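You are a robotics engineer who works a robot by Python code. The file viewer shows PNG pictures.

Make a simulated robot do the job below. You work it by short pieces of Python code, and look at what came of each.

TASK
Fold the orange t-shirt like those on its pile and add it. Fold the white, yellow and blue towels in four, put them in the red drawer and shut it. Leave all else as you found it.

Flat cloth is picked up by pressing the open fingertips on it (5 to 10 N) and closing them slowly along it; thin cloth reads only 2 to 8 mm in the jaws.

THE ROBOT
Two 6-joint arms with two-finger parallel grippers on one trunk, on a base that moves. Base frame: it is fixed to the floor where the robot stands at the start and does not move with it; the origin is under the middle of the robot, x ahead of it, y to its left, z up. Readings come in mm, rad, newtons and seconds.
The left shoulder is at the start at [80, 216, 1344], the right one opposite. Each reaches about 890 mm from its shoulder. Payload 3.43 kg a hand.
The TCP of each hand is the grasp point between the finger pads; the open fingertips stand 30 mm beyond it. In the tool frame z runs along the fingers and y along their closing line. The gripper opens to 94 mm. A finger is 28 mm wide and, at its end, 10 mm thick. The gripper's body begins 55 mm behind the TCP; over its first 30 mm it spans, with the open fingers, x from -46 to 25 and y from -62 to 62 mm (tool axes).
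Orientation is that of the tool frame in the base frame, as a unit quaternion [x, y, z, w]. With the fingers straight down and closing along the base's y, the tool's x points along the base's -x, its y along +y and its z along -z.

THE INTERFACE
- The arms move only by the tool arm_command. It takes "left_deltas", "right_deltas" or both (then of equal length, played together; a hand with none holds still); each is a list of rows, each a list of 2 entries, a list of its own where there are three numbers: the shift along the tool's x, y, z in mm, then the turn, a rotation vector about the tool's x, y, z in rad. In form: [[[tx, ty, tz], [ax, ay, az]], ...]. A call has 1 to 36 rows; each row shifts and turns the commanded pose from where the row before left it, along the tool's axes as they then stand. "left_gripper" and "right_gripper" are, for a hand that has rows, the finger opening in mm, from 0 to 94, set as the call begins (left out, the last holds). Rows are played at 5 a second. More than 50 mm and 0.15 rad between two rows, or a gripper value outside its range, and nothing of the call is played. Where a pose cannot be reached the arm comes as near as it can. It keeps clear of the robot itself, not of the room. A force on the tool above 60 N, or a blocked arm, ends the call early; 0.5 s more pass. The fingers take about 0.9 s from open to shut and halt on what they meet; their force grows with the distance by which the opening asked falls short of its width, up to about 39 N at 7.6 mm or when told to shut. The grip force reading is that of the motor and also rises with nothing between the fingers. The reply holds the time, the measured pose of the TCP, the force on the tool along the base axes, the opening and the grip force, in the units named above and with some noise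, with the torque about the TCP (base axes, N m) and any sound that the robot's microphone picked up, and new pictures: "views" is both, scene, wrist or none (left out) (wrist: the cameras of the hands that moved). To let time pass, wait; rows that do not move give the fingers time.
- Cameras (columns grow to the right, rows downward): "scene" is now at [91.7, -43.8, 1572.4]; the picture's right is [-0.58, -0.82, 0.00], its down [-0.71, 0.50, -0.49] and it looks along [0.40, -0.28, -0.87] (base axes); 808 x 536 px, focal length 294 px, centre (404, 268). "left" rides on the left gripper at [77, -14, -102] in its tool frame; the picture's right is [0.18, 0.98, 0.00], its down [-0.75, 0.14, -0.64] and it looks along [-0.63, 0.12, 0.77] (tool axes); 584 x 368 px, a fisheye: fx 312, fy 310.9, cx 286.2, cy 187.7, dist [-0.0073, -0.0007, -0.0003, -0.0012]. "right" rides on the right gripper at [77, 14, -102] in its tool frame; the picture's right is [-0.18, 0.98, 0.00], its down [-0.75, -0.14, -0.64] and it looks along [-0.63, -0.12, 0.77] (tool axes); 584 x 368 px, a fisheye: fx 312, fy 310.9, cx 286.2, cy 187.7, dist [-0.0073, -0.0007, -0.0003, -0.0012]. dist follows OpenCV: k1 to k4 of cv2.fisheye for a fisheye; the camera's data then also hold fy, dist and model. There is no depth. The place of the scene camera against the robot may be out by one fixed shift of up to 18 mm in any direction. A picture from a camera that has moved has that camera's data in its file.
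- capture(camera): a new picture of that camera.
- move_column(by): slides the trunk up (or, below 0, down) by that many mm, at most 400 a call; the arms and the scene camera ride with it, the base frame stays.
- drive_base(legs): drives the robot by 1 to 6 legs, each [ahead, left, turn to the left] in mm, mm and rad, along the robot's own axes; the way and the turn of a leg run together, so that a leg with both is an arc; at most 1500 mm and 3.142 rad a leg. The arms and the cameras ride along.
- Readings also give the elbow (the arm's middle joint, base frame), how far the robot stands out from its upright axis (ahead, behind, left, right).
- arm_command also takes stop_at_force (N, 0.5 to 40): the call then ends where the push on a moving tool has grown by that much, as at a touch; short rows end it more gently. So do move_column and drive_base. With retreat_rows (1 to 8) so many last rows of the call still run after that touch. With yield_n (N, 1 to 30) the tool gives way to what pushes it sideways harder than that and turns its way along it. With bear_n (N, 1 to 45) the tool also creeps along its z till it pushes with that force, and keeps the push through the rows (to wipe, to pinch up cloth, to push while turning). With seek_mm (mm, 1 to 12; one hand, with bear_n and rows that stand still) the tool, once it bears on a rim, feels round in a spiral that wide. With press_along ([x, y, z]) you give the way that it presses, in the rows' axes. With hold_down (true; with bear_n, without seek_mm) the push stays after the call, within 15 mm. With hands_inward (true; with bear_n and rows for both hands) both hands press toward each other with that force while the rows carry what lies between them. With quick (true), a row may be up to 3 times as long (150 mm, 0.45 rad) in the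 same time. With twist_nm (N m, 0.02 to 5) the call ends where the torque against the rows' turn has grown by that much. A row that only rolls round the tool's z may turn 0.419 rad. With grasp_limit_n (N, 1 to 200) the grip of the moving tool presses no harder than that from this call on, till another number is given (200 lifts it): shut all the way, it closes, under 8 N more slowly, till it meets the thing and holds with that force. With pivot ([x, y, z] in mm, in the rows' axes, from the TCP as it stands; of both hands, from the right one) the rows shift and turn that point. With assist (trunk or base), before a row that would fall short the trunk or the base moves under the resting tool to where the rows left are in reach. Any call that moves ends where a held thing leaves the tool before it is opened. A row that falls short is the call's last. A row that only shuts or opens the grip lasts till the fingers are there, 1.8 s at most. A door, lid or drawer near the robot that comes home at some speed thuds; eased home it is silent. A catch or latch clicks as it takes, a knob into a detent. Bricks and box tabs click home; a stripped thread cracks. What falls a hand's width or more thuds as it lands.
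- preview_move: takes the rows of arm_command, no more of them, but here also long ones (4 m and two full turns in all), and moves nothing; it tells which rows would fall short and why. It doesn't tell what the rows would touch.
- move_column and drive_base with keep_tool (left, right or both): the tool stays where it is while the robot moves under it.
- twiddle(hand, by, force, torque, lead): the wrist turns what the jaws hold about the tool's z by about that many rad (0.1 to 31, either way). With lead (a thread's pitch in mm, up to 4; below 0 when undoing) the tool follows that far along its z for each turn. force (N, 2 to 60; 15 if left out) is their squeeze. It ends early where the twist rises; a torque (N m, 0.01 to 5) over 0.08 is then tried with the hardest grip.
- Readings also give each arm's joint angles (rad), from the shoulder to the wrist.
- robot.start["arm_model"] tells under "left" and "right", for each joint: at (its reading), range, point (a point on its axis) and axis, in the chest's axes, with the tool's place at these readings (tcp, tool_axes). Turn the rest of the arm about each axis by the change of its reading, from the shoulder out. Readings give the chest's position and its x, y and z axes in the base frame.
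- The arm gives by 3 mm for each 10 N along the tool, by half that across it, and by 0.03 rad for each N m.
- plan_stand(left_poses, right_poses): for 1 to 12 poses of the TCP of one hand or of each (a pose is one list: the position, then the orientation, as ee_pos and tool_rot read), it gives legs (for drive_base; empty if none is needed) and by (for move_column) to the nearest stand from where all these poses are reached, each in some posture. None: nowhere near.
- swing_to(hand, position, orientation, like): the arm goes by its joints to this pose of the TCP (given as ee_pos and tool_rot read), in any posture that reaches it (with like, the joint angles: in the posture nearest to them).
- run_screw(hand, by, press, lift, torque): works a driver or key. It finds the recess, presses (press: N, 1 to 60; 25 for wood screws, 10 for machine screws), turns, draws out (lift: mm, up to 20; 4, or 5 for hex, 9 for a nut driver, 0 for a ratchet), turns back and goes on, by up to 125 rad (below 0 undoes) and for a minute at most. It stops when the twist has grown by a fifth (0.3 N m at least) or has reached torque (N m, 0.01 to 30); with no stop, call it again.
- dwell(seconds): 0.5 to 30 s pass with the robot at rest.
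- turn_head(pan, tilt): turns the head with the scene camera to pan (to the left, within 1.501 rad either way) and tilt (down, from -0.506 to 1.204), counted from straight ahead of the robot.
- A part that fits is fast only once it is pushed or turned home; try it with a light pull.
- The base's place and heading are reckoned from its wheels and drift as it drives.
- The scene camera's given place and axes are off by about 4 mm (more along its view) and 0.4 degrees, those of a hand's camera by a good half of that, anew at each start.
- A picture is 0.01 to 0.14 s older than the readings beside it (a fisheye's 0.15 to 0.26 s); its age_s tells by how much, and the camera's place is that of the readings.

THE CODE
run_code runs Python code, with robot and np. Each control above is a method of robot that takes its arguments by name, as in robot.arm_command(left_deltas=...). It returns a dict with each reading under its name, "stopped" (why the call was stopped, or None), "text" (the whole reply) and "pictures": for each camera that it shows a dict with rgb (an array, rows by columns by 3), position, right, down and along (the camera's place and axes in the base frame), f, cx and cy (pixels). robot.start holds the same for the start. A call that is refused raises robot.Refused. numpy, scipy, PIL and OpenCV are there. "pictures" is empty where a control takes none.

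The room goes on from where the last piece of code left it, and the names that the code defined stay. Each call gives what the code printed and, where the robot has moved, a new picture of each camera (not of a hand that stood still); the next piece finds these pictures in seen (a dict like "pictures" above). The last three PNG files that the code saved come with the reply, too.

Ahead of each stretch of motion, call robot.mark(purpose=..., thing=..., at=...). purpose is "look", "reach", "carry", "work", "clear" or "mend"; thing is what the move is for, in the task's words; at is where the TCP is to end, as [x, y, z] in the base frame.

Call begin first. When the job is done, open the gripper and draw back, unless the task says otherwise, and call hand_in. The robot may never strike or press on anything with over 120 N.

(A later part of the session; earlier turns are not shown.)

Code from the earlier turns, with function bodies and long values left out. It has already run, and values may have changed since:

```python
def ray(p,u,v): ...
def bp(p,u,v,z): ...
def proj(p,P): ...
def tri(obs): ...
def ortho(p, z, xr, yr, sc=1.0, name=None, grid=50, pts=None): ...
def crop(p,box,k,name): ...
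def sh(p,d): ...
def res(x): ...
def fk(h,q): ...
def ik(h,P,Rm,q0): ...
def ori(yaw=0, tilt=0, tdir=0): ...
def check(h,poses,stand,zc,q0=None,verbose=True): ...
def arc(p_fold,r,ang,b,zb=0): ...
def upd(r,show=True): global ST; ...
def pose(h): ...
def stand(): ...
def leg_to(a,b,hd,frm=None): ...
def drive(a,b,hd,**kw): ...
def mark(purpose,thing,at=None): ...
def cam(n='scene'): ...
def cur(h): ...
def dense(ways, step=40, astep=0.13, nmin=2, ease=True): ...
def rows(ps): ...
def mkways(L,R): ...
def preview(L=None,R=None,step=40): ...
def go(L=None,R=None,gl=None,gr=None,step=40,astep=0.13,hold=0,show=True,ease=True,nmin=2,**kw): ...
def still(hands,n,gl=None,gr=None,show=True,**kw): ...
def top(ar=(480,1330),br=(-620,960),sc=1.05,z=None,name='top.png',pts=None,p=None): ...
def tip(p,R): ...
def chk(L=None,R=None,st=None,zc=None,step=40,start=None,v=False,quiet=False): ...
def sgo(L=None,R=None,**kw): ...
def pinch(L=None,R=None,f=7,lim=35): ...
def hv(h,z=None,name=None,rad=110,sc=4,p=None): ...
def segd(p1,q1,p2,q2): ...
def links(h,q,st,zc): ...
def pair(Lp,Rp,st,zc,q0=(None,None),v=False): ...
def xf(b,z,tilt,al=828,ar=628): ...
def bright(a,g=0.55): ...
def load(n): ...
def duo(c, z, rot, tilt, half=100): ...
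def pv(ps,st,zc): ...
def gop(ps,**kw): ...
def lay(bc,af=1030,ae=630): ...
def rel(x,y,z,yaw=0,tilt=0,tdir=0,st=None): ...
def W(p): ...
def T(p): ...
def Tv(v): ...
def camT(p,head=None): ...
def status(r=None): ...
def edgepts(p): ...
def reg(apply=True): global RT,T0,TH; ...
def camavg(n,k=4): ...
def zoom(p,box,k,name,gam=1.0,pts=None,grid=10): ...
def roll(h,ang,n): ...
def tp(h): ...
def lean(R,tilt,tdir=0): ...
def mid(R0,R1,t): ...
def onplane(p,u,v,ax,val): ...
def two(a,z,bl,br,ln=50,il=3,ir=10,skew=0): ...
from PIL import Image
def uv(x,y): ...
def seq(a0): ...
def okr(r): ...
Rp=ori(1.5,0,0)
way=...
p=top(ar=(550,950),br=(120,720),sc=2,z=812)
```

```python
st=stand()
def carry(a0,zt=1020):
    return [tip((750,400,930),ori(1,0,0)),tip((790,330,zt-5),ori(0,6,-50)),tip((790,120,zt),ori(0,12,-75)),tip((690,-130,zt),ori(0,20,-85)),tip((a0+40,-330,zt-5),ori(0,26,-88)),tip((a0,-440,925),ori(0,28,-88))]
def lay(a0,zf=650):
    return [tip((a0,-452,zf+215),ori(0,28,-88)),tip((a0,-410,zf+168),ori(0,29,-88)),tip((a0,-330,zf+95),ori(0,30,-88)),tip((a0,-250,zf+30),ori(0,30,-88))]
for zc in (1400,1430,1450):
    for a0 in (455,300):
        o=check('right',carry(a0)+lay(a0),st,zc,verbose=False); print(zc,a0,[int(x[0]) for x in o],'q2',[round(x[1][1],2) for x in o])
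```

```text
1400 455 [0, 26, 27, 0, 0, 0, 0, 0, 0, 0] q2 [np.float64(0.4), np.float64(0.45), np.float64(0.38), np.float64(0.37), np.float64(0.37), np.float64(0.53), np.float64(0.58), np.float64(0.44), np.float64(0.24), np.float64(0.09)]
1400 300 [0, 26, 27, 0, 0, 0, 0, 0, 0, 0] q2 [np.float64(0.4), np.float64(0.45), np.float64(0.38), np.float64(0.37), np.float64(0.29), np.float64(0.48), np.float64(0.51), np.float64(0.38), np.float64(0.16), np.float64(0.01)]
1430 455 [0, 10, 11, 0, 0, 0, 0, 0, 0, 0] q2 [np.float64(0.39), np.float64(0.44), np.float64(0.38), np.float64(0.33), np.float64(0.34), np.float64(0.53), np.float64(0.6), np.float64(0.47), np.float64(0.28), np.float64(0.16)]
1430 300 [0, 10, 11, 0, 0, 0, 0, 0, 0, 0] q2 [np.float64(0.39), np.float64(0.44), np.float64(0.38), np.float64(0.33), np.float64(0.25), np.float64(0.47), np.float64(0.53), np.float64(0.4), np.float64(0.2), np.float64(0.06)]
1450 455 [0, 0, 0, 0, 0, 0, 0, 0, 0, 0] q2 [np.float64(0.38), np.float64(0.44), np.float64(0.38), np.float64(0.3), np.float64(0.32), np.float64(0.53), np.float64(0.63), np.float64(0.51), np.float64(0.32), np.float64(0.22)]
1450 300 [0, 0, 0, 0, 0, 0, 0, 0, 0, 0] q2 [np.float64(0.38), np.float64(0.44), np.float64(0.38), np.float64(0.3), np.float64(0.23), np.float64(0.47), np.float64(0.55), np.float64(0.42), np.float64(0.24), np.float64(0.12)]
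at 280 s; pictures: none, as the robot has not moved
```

```python
mark('carry','white towel',(455,-235,706))
upd(robot.move_column(by=120))
way=[tip((752,400,990),ori(1,1,-30)),tip((785,330,1020),ori(0,8,-50)),tip((790,150,1022),ori(0,13,-72))]
okr(sgo(R=way,step=30))
p=cam(); zoom(p,(440,170,640,370),5,'z.png')
```

```text
l [ 651.1  625.6 1033.3] tip [ 666.   625.6 1007.3] z-ax [ 0.5  -0.   -0.87] F [ 1.7  0.3 -0.6] open 50.0 gf 0.1
  r [741.1 405.7 953. ] tip [741.2 405.8 923. ] z-ax [ 0.  0. -1.] F [-1.8  2.2  0.2] open 9.0 gf 27.2
  t 281.5 stand [233.9 401.5   0.1] chest z 1449.5 stopped: None
12 rows: right hand would fall short: row 6, 8 (row 6: joint 5 at its end (1 is at the shoulder); short by 19.0 mm and 0.017 rad; the last pose is in reach with the trunk moved by 50.0 mm; with assist the robot looks for a place from which the rows are in reach)
r maxerr 5 bad [5, 6, 7, 8] / 10 qmin [-0.47  0.36  1.44 -0.24 -2.01 -0.08] qmax [-0.03  0.43  1.72  0.   -1.79  0.45] elbow zmin 1123
Traceback (most recent call last):
  File "code103", line 4, in <module>
    okr(sgo(R=way,step=30))
        ~~~^^^^^^^^^^^^^^^
  File "code17", line 16, in sgo
    chk(L,R); raise RuntimeError('out of reach')
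              ^^^^^^^^^^^^^^^^^^^^^^^^^^^^^^^^^^
RuntimeError: out of reach
at 282 s; pictures: scene, right, left
```

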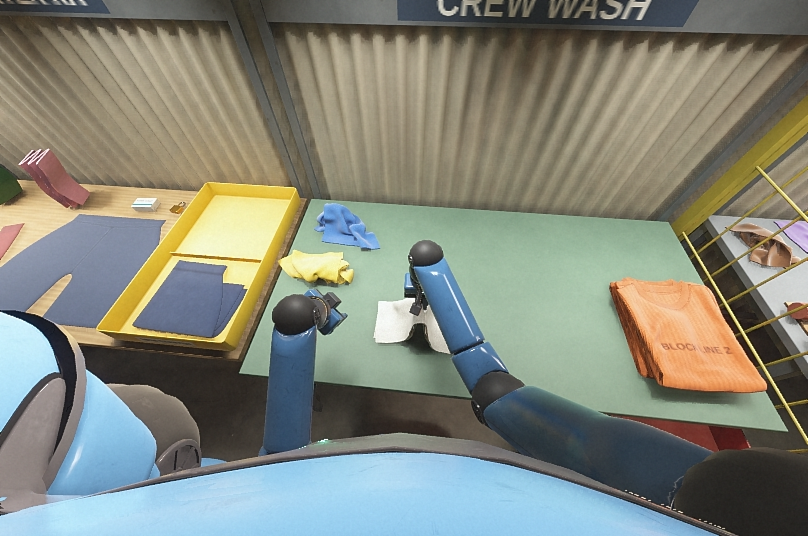

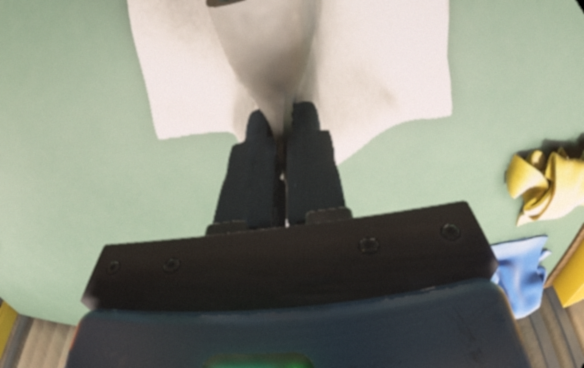

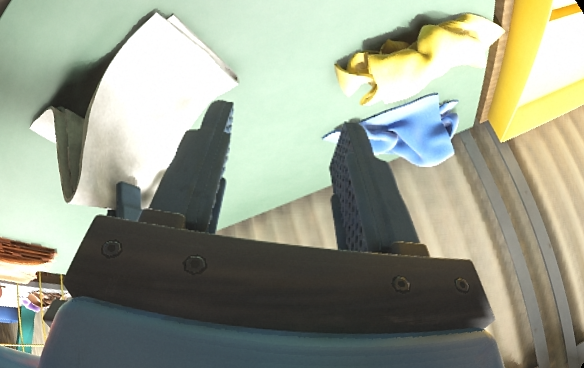

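```python
way=[tip((752,402,985),ori(1,6,-25)),tip((780,340,1018),ori(0,16,-40)),tip((790,170,1022),ori(0,20,-58))]
chk(R=way,step=30)
okr(sgo(R=way,step=30))
p=cam(); zoom(p,(440,170,640,370),5,'z.png')
pl=cam('left')
```

```text
r maxerr 0 bad [] / 12 qmin [-0.5   0.3   1.44 -0.34 -1.95 -0.03] qmax [-0.12  0.38  1.8   0.   -1.79  0.45] elbow zmin 1115
12 rows: every row is in reach
  l [ 651.   625.7 1033.7] tip [ 665.9  625.7 1007.7] z-ax [ 0.5  -0.   -0.87] F [ 1.8  0.4 -0.6] open 50.0 gf 0.1
  r [ 784.   178.4 1051. ] tip [ 789.4  169.6 1022.8] z-ax [ 0.18 -0.29 -0.94] F [-2.1 -0.9  0. ] open 8.8 gf 27.4
  t 284.8 stand [233.9 401.6   0.2] chest z 1449.6 stopped: None
  rows 12 err {'r': array([-0.5, -0.3,  0.8])}
   ["right joints allow a turn about the tool's z of: [2.967, -2.967]"]
at 285 s; pictures: scene, right, z.png
```

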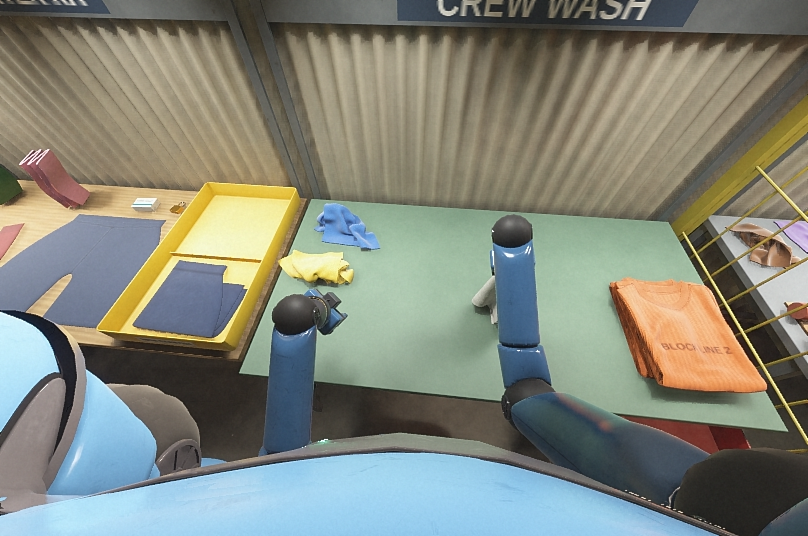

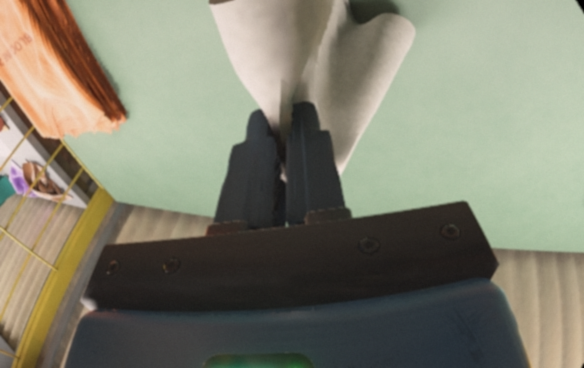

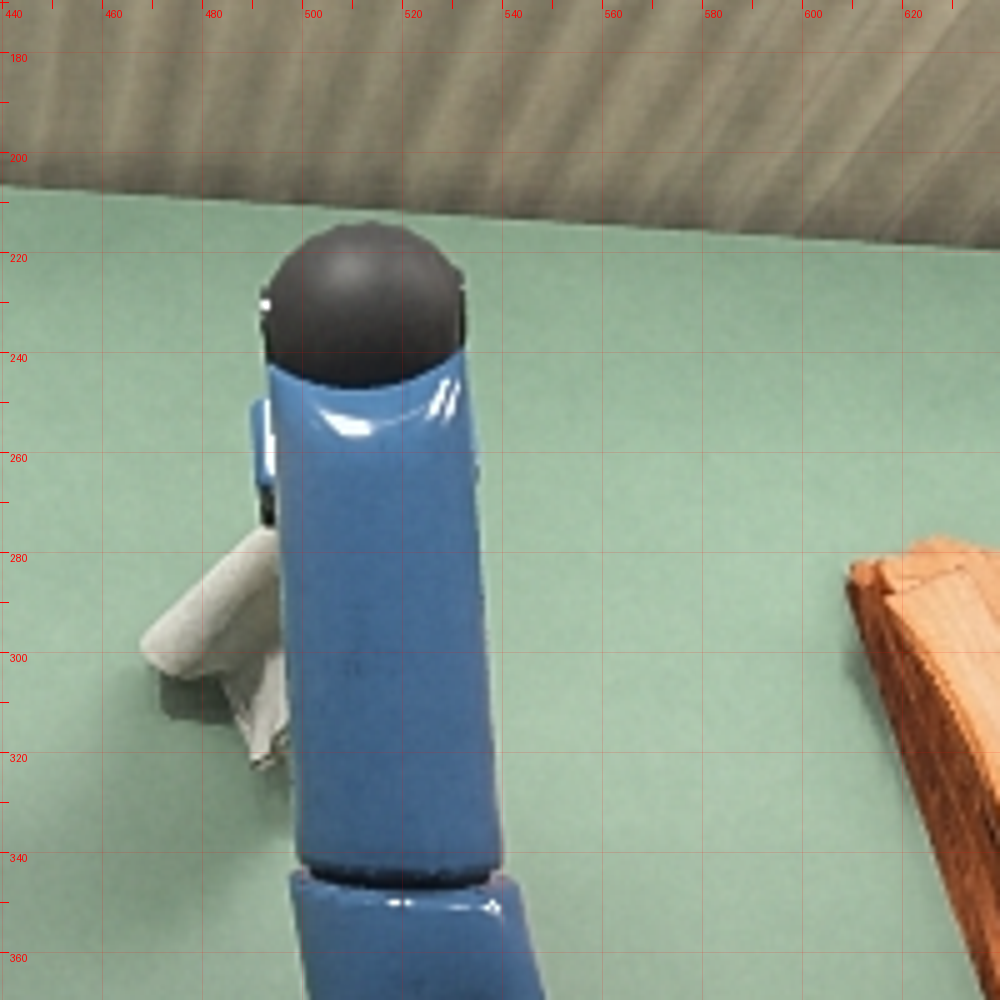

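```python
pl=camavg('left'); Image.fromarray(pl['rgb']).resize((1168,736),Image.LANCZOS).save('l.png')
zoom(pl,(0,120,200,320),5,'lz.png')
pr=camavg('right'); zoom(pr,(170,0,450,200),4,'rz.png',gam=0.8)
```

```text
at 287 s; pictures: l.png, lz.png, rz.png
```

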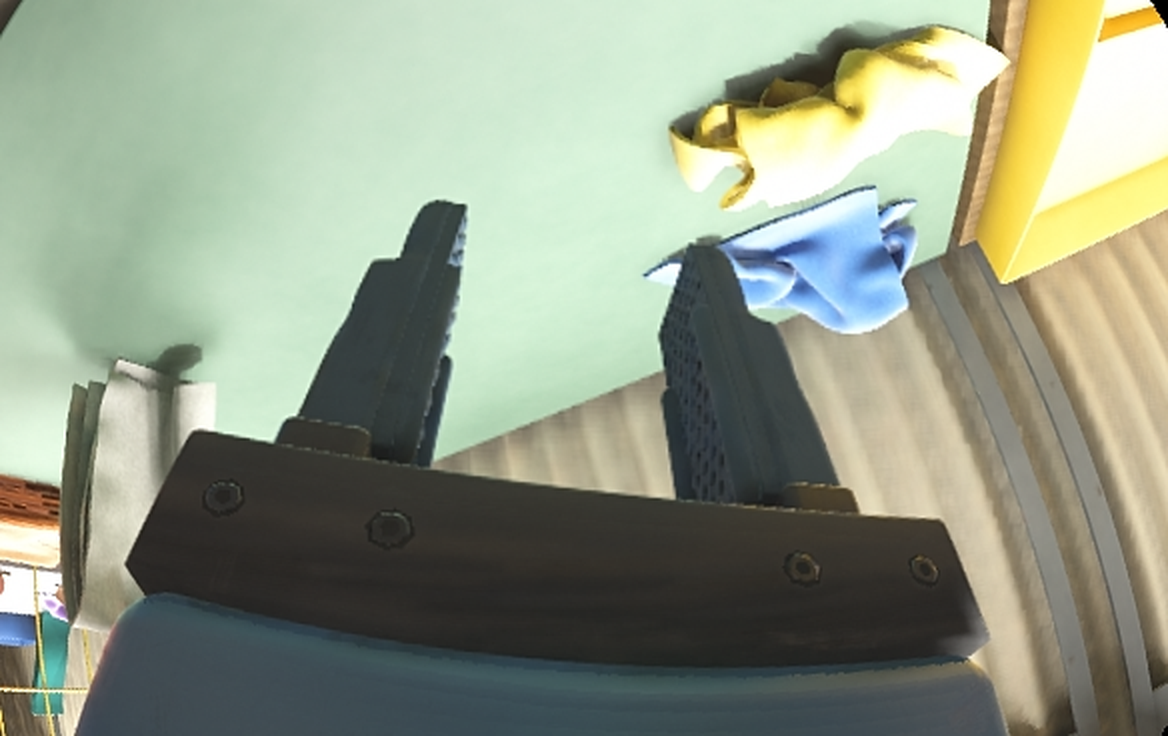

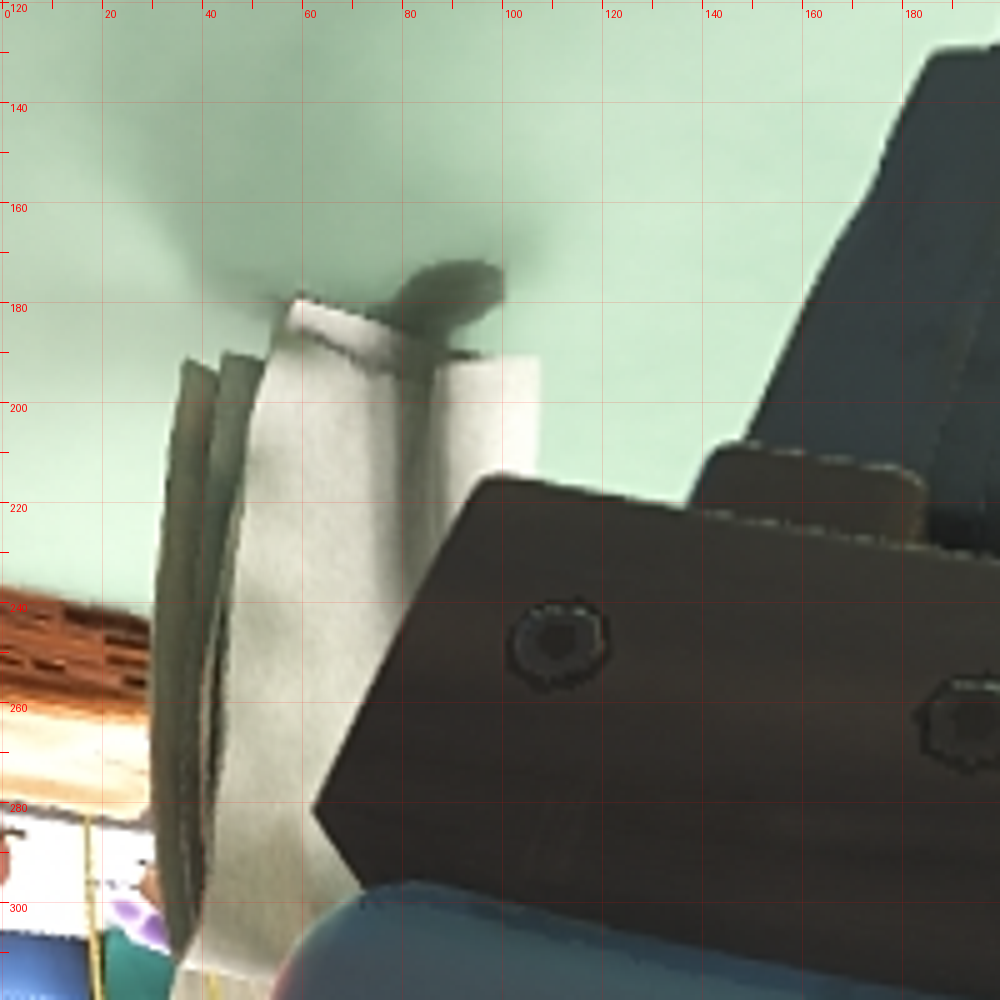

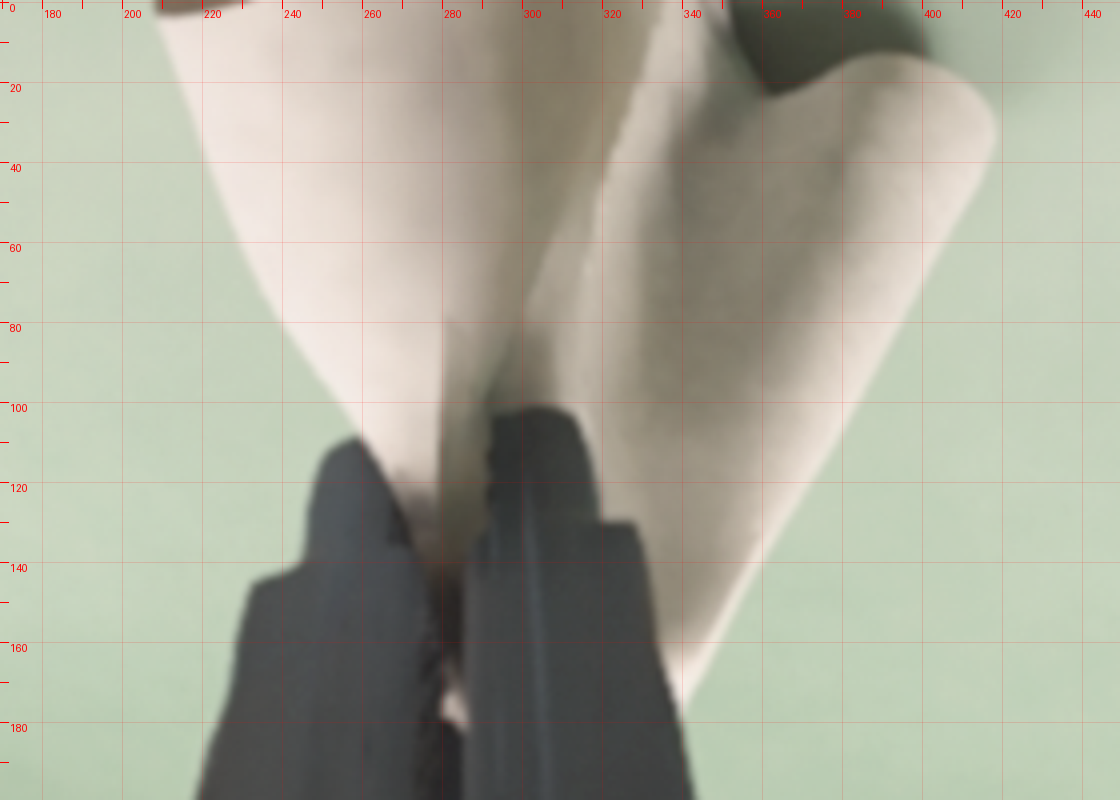

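```python
a0=450
way=[tip((735,-20,1024),ori(0,22,-70)),tip((600,-190,1024),ori(0,25,-82)),tip((470,-330,1010),ori(0,27,-88)),tip((a0-8,-425,935),ori(0,28,-88))]
chk(R=way,step=35)
okr(sgo(R=way,step=35))
pr=camavg('right'); Image.fromarray(pr['rgb']).resize((1168,736),Image.LANCZOS).save('r.png')
ortho(pr,650,(150,650),(-620,-50),1.8,'o650.png'); ortho(pr,748,(150,650),(-620,-50),1.8,'o748.png')
```

```text
r maxerr 0 bad [] / 22 qmin [-0.11  0.17  1.22 -0.34 -1.93 -1.32] qmax [ 1.33  0.47  1.96 -0.1  -1.21 -0.03] elbow zmin 1099
22 rows: every row is in reach
  l [ 651.1  625.3 1033.7] tip [ 666.   625.3 1007.7] z-ax [ 0.5  -0.   -0.87] F [ 1.5  1.2 -0.5] open 50.0 gf 0.0
  r [ 441.6 -411.5  962.8] tip [ 442.  -425.7  936.4] z-ax [ 0.01 -0.47 -0.88] F [-0.7  0.6 -1.8] open 8.6 gf 28.0
  t 292.0 stand [233.9 401.5   0.1] chest z 1449.6 stopped: None
  rows 22 err {'r': array([ 0.1, -0.6,  1.3])}
   ["right joints allow a turn about the tool's z of: [4.189, -1.571]"]
at 292 s; pictures: scene, right, r.png, o650.png, o748.png
```

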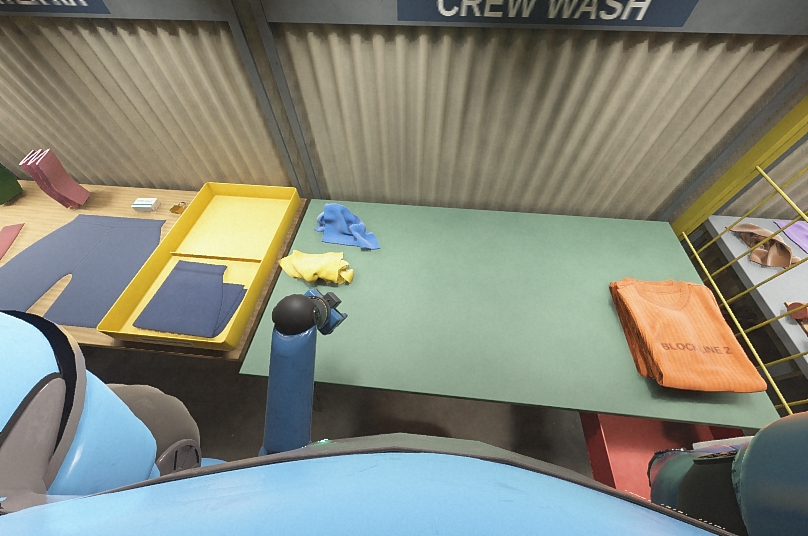

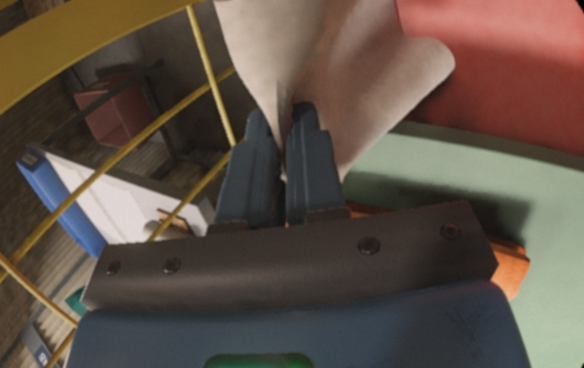

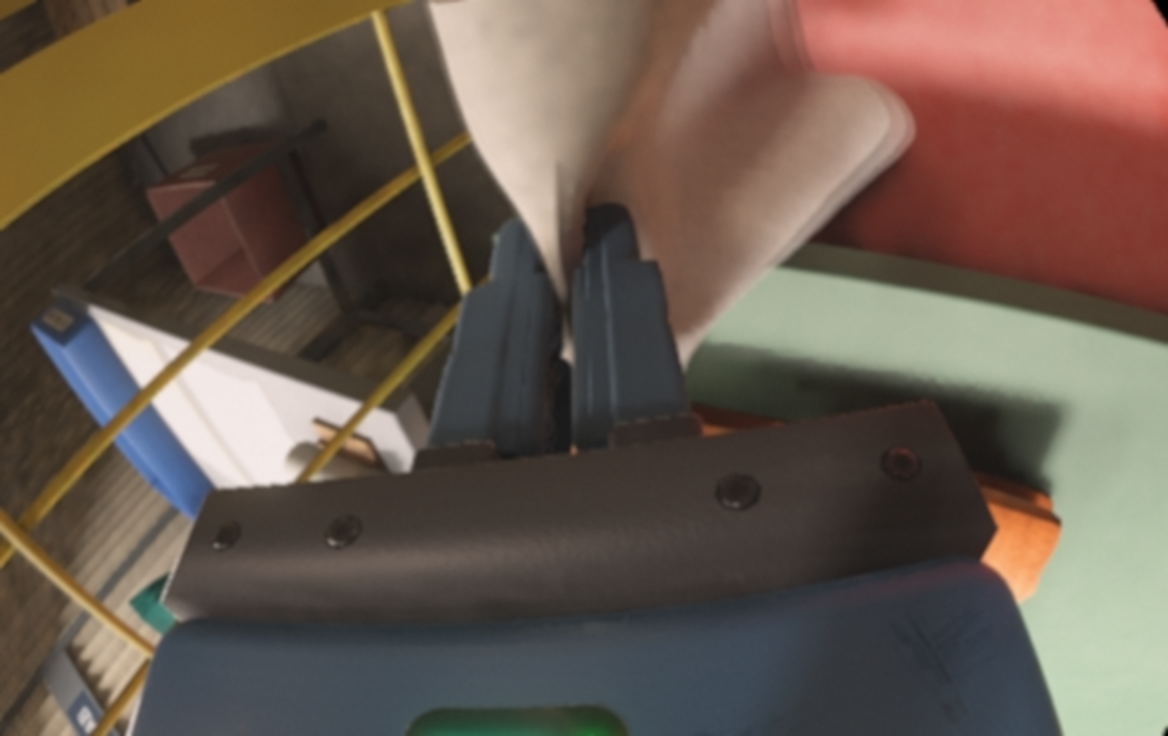

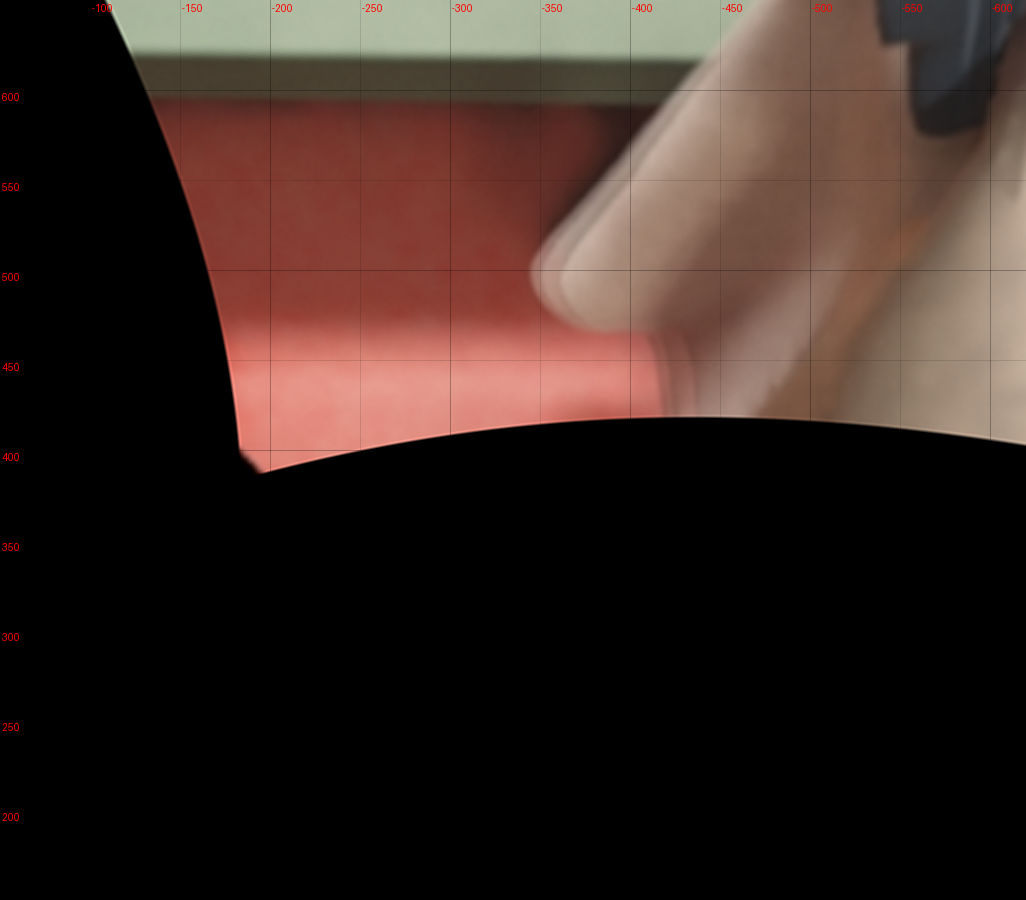

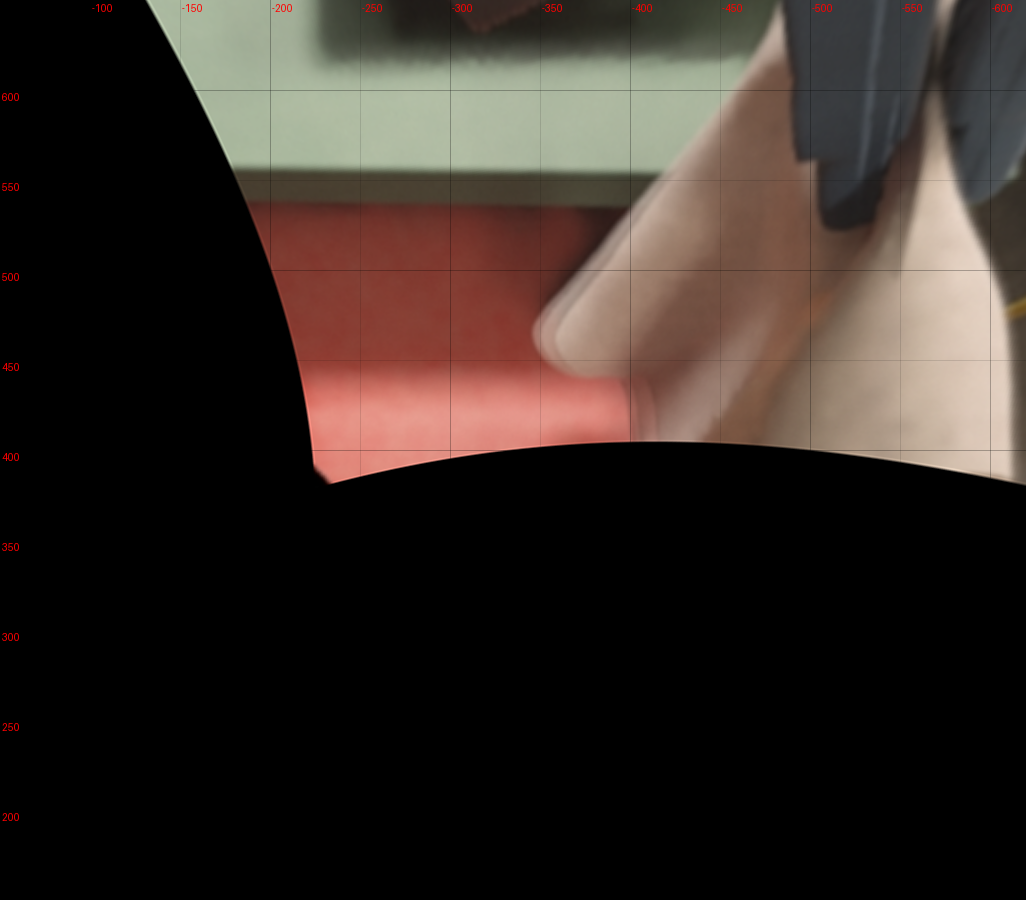

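```python
upd(robot.move_column(by=-55),False)
way=[tip((446,-468,872),ori(0,35,-88)),tip((447,-456,843),ori(0,36,-88)),tip((448,-390,822),ori(0,34,-88)),tip((449,-320,778),ori(0,30,-88)),tip((450,-265,728),ori(0,26,-88))]
chk(R=way,step=22)
okr(sgo(R=way,step=22))
pr=camavg('right'); Image.fromarray(pr['rgb']).resize((1168,736),Image.LANCZOS).save('r.png')
p=cam(); zoom(p,(540,370,808,536),4,'z.png')
```

```text
r maxerr 0 bad [] / 15 qmin [ 1.21  0.09  0.99 -0.17 -1.21 -1.31] qmax [ 1.34  0.54  1.33 -0.11 -0.89 -1.14] elbow zmin 1037
15 rows: every row is in reach
  l [650.5 625.5 978.6] tip [665.4 625.4 952.6] z-ax [ 0.5  -0.   -0.87] F [ 1.  -0.3 -1.6] open 50.0 gf 0.1
  r [ 449.  -250.7  754.4] tip [ 449.5 -263.8  727.4] z-ax [ 0.02 -0.43 -0.9 ] F [-0.   0.9 -0.1] open 8.6 gf 27.9
  t 300.4 stand [233.9 401.6   0.1] chest z 1395.0 stopped: None
  rows 15 err {'r': array([-0.5,  1.1, -0.6])}
   ["right joints allow a turn about the tool's z of: [4.014, -1.745]"]
at 301 s; pictures: scene, right, left, r.png, z.png
```

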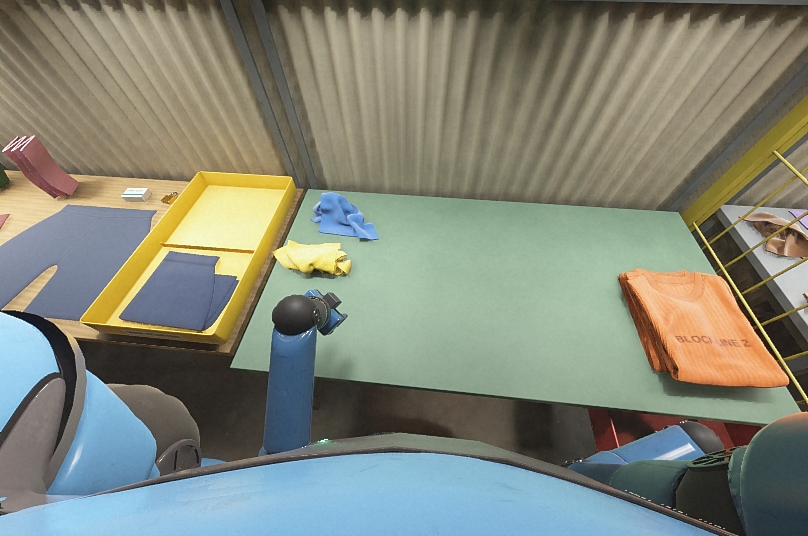

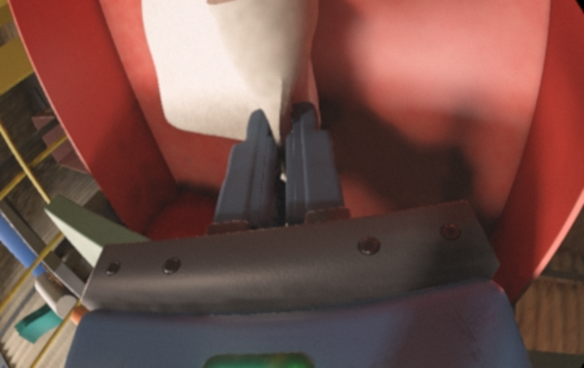

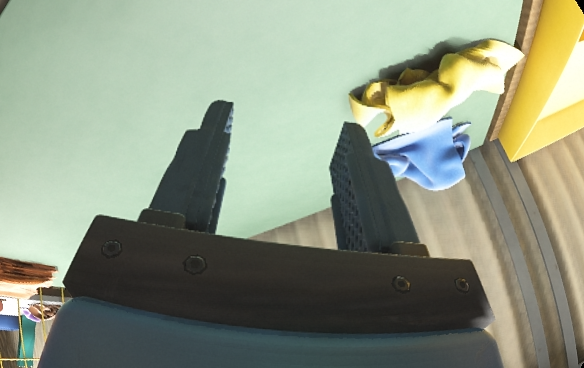

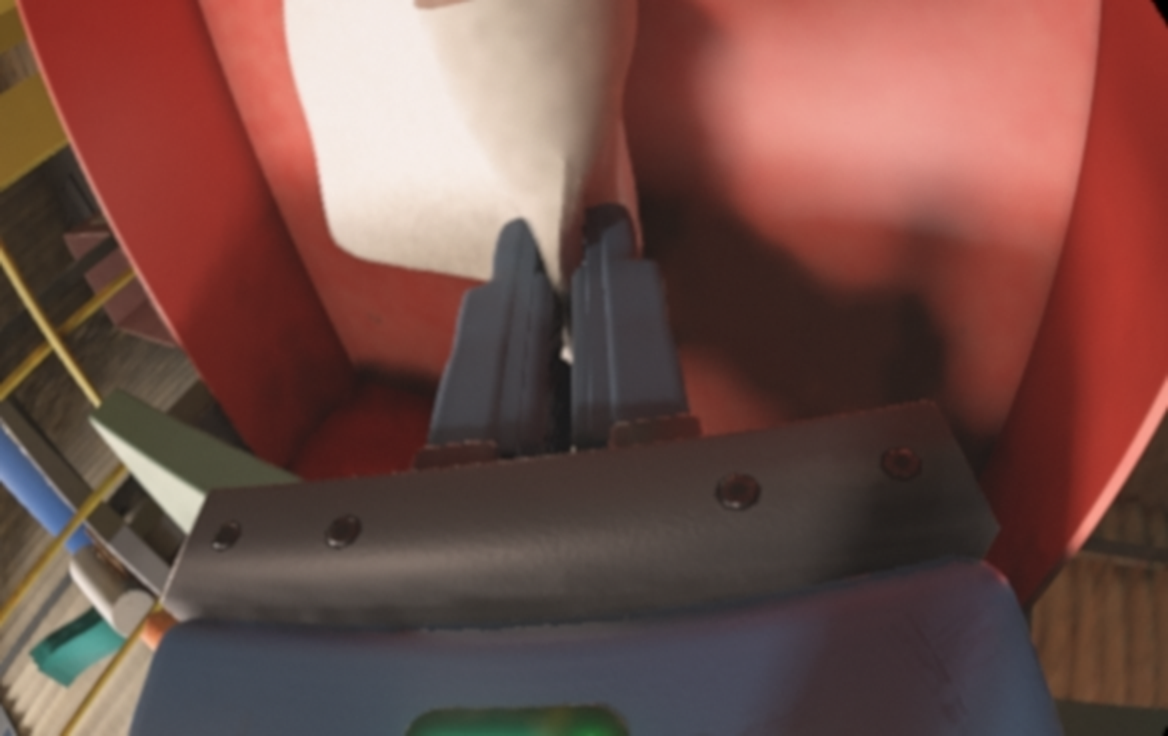

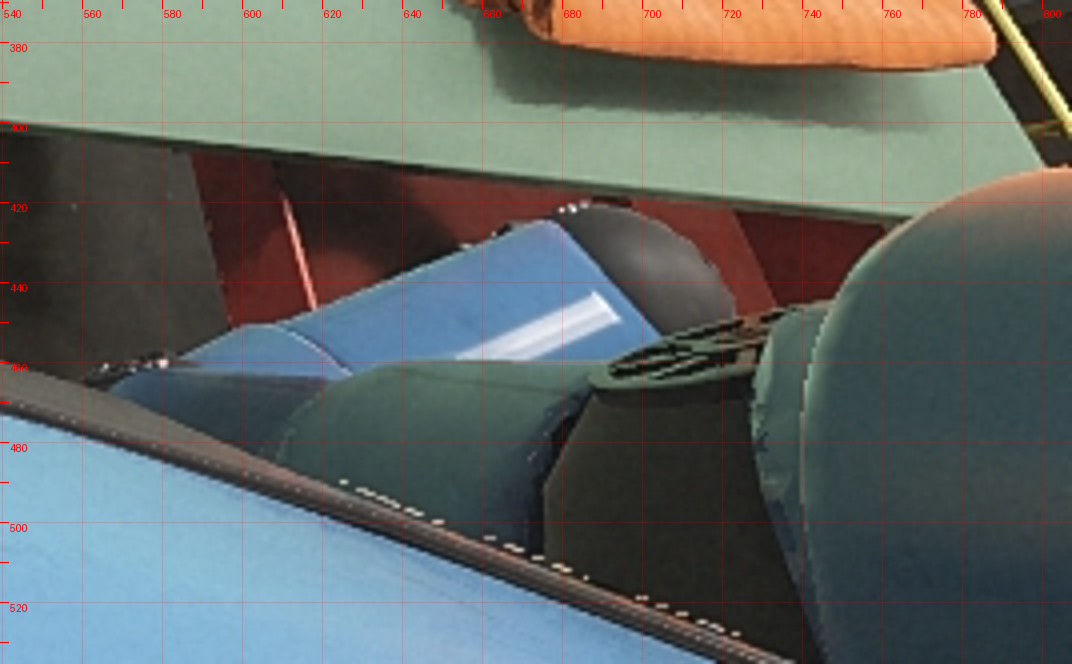

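```python
def uv2(x,y): return x/2-.25,y/2-.25
for n,pts,z in [('right floor edge',[(200,0),(280,190),(355,370)],650),('right top',[(20,0),(110,240),(200,400)],748),('left floor edge',[(1100,20),(1060,250),(1000,430)],650),('left top',[(1160,390),(1075,545)],748),('tail',[(286,10),(315,170),(335,243),(490,280)],672),('back',[(355,370),(430,380)],650)]:
    print(n,[bp(pr,*uv2(*q),z).round() for q in pts])
ortho(pr,665,(350,700),(-540,-80),2.2,'o.png')
```

```text
right floor edge [array([ 344., -490.,  650.]), array([ 460., -483.,  650.]), array([ 594., -493.,  650.])]
right top [array([ 309., -469.,  748.]), array([ 429., -487.,  748.]), array([ 532., -498.,  748.])]
left floor edge [array([ 392., -127.,  650.]), array([ 468., -128.,  650.]), array([ 552., -129.,  650.])]
left top [array([ 441., -132.,  748.]), array([ 490., -130.,  748.])]
tail [array([ 369., -398.,  672.]), array([ 441., -416.,  672.]), array([ 480., -424.,  672.]), array([ 495., -337.,  672.])]
back [array([ 594., -493.,  650.]), array([ 588., -424.,  650.])]
at 301 s; pictures: o.png
```

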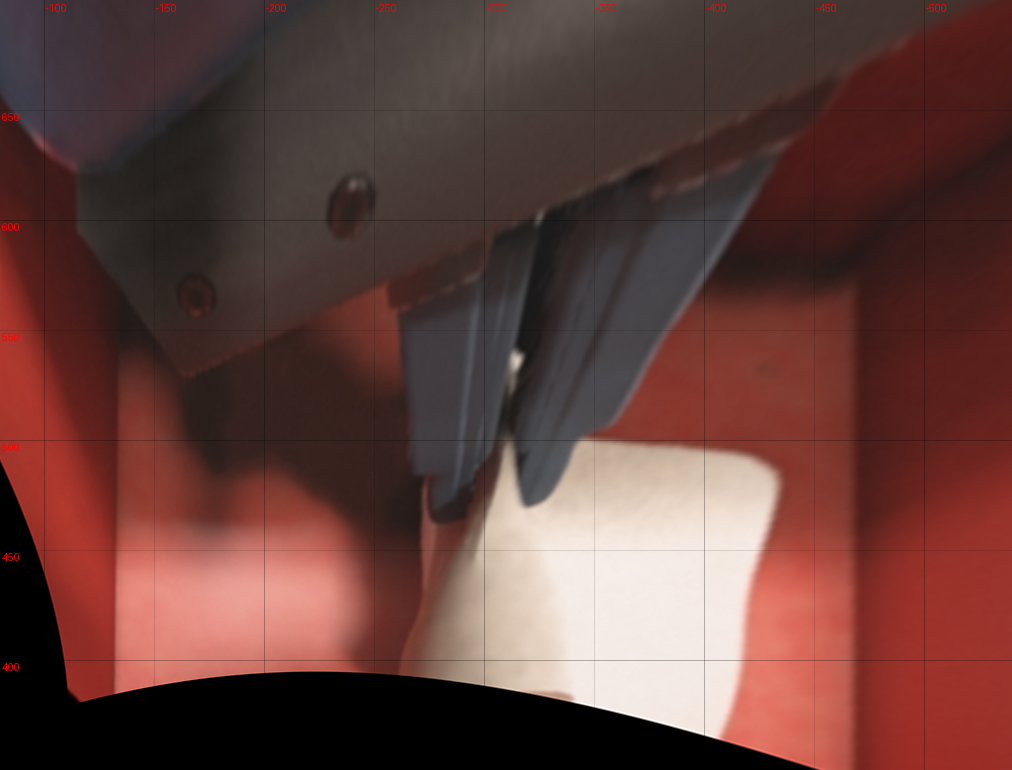

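```python
Rl=ori(0,19,-88)
okr(sgo(R=[tip((451,-243,704),ori(0,22,-88)),tip((452,-232,680),Rl)],step=18))
mark('clear','white towel',(440,-200,830))
still(['right'],1,gr=36,show=False)
okr(sgo(R=[tip((452,-222,712),Rl),tip((448,-225,770),ori(0,17,-88)),tip((440,-250,850),ori(0,12,-80))],step=30))
pr=camavg('right'); Image.fromarray(pr['rgb']).resize((1168,736),Image.LANCZOS).save('r.png')
ortho(pr,672,(300,650),(-540,-80),2.2,'o.png')
```

```text
5 rows: every row is in reach
  l [650.5 625.5 978.6] tip [665.4 625.4 952.6] z-ax [ 0.5  -0.   -0.87] F [ 1.  -0.3 -1.7] open 50.0 gf 0.1
  r [ 451.  -222.4  708.4] tip [ 451.4 -232.2  680.1] z-ax [ 0.01 -0.33 -0.94] F [-0.3  0.5 -1. ] open 8.6 gf 27.8
  t 302.0 stand [233.9 401.5   0.1] chest z 1395.0 stopped: None
  rows 5 err {'r': array([-0.6, -0.1,  0. ])}
   ["right joints allow a turn about the tool's z of: [4.014, -1.745]"]
7 rows: every row is in reach
  l [650.4 625.6 978.5] tip [665.3 625.5 952.5] z-ax [ 0.5  -0.   -0.87] F [ 1.1 -0.  -1.1] open 50.0 gf 0.1
  r [ 439.  -243.5  880.1] tip [ 440.  -249.6  850.7] z-ax [ 0.03 -0.2  -0.98] F [-1.  -0.5 -2. ] open 35.6 gf 0.1
  t 304.8 stand [233.9 401.5   0.2] chest z 1395.0 stopped: None
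  rows 7 err {'r': array([0.1, 0.4, 0.8])}
   ["right joints allow a turn about the tool's z of: [4.189, -1.571]"]
at 305 s; pictures: scene, right, r.png, o.png
```

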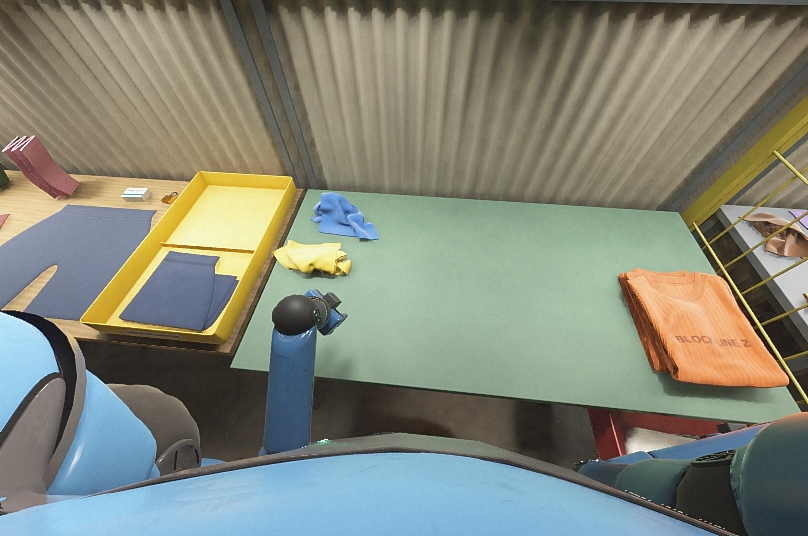

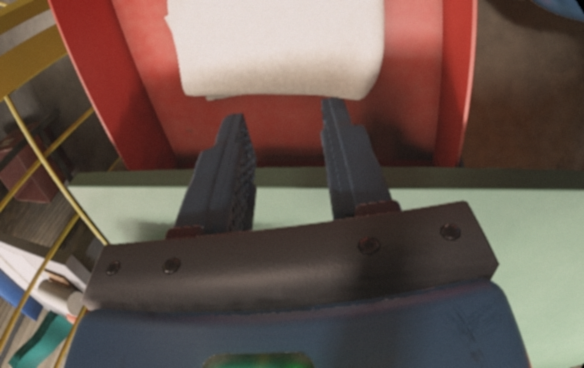

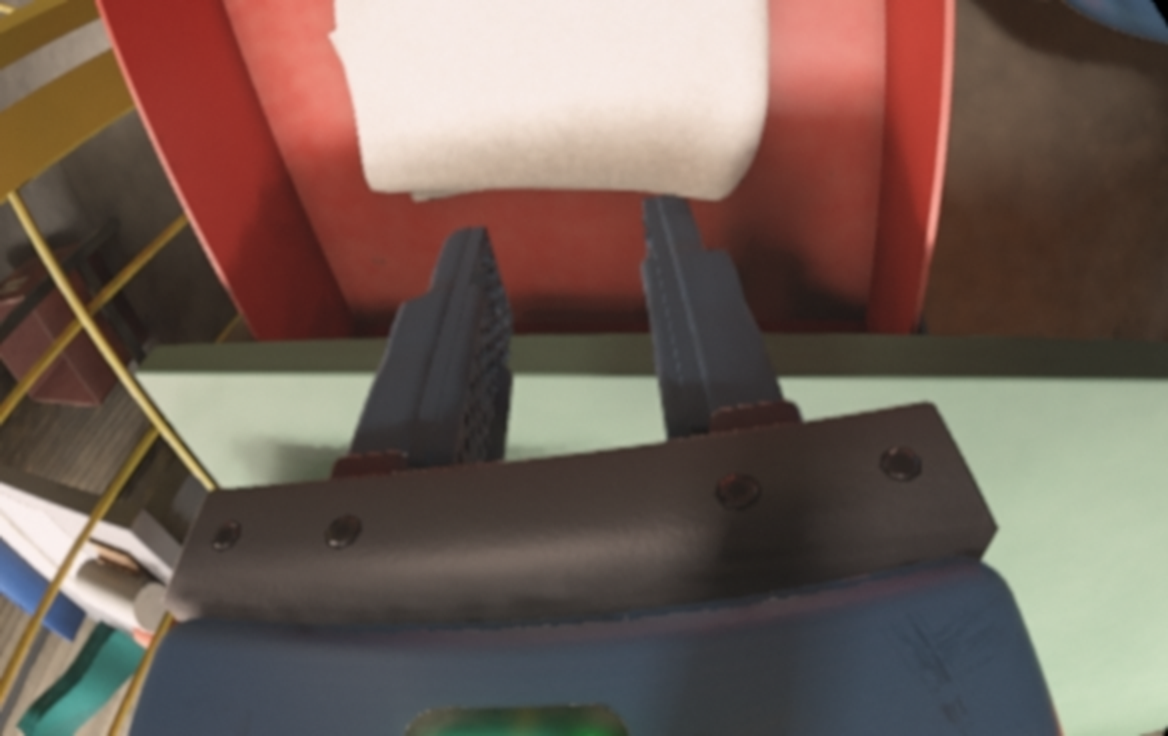

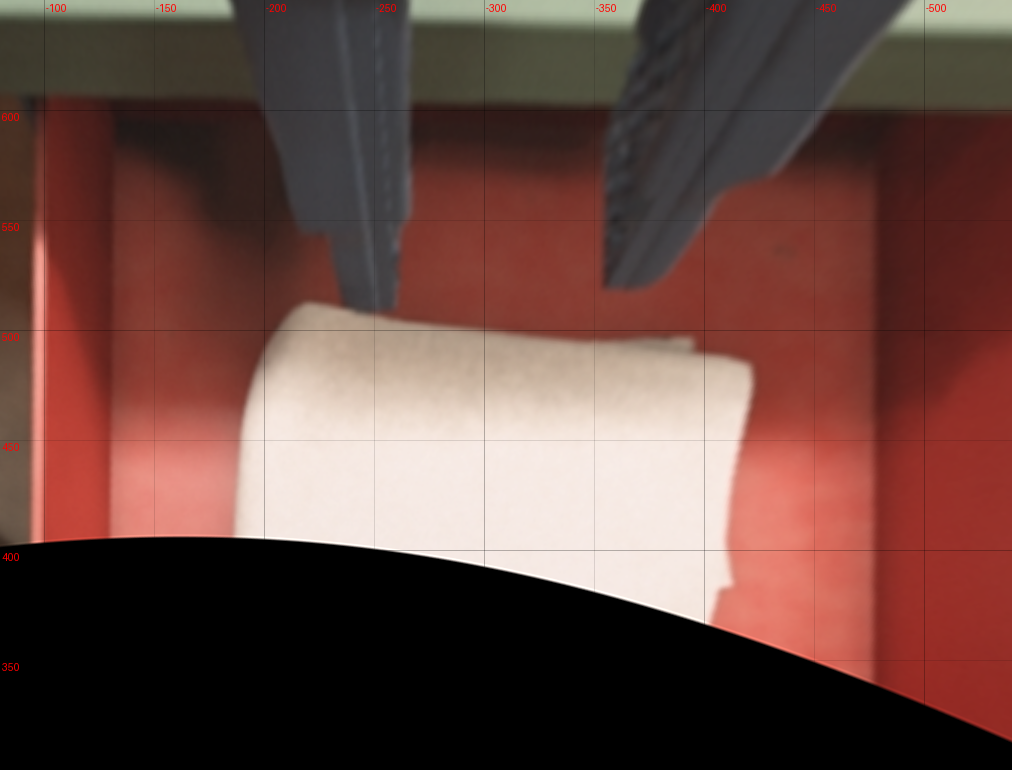

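```python
p=camavg('scene',6); pl=camavg('left',6)
zoom(p,(262,182,392,292),9,'z.png',gam=1.6)
zoom(pl,(335,25,535,200),6,'lz.png',gam=2.2)
ortho(p,815,(800,1300),(550,980),2.4,'o.png')
```

```text
at 305 s; pictures: z.png, lz.png, o.png
```

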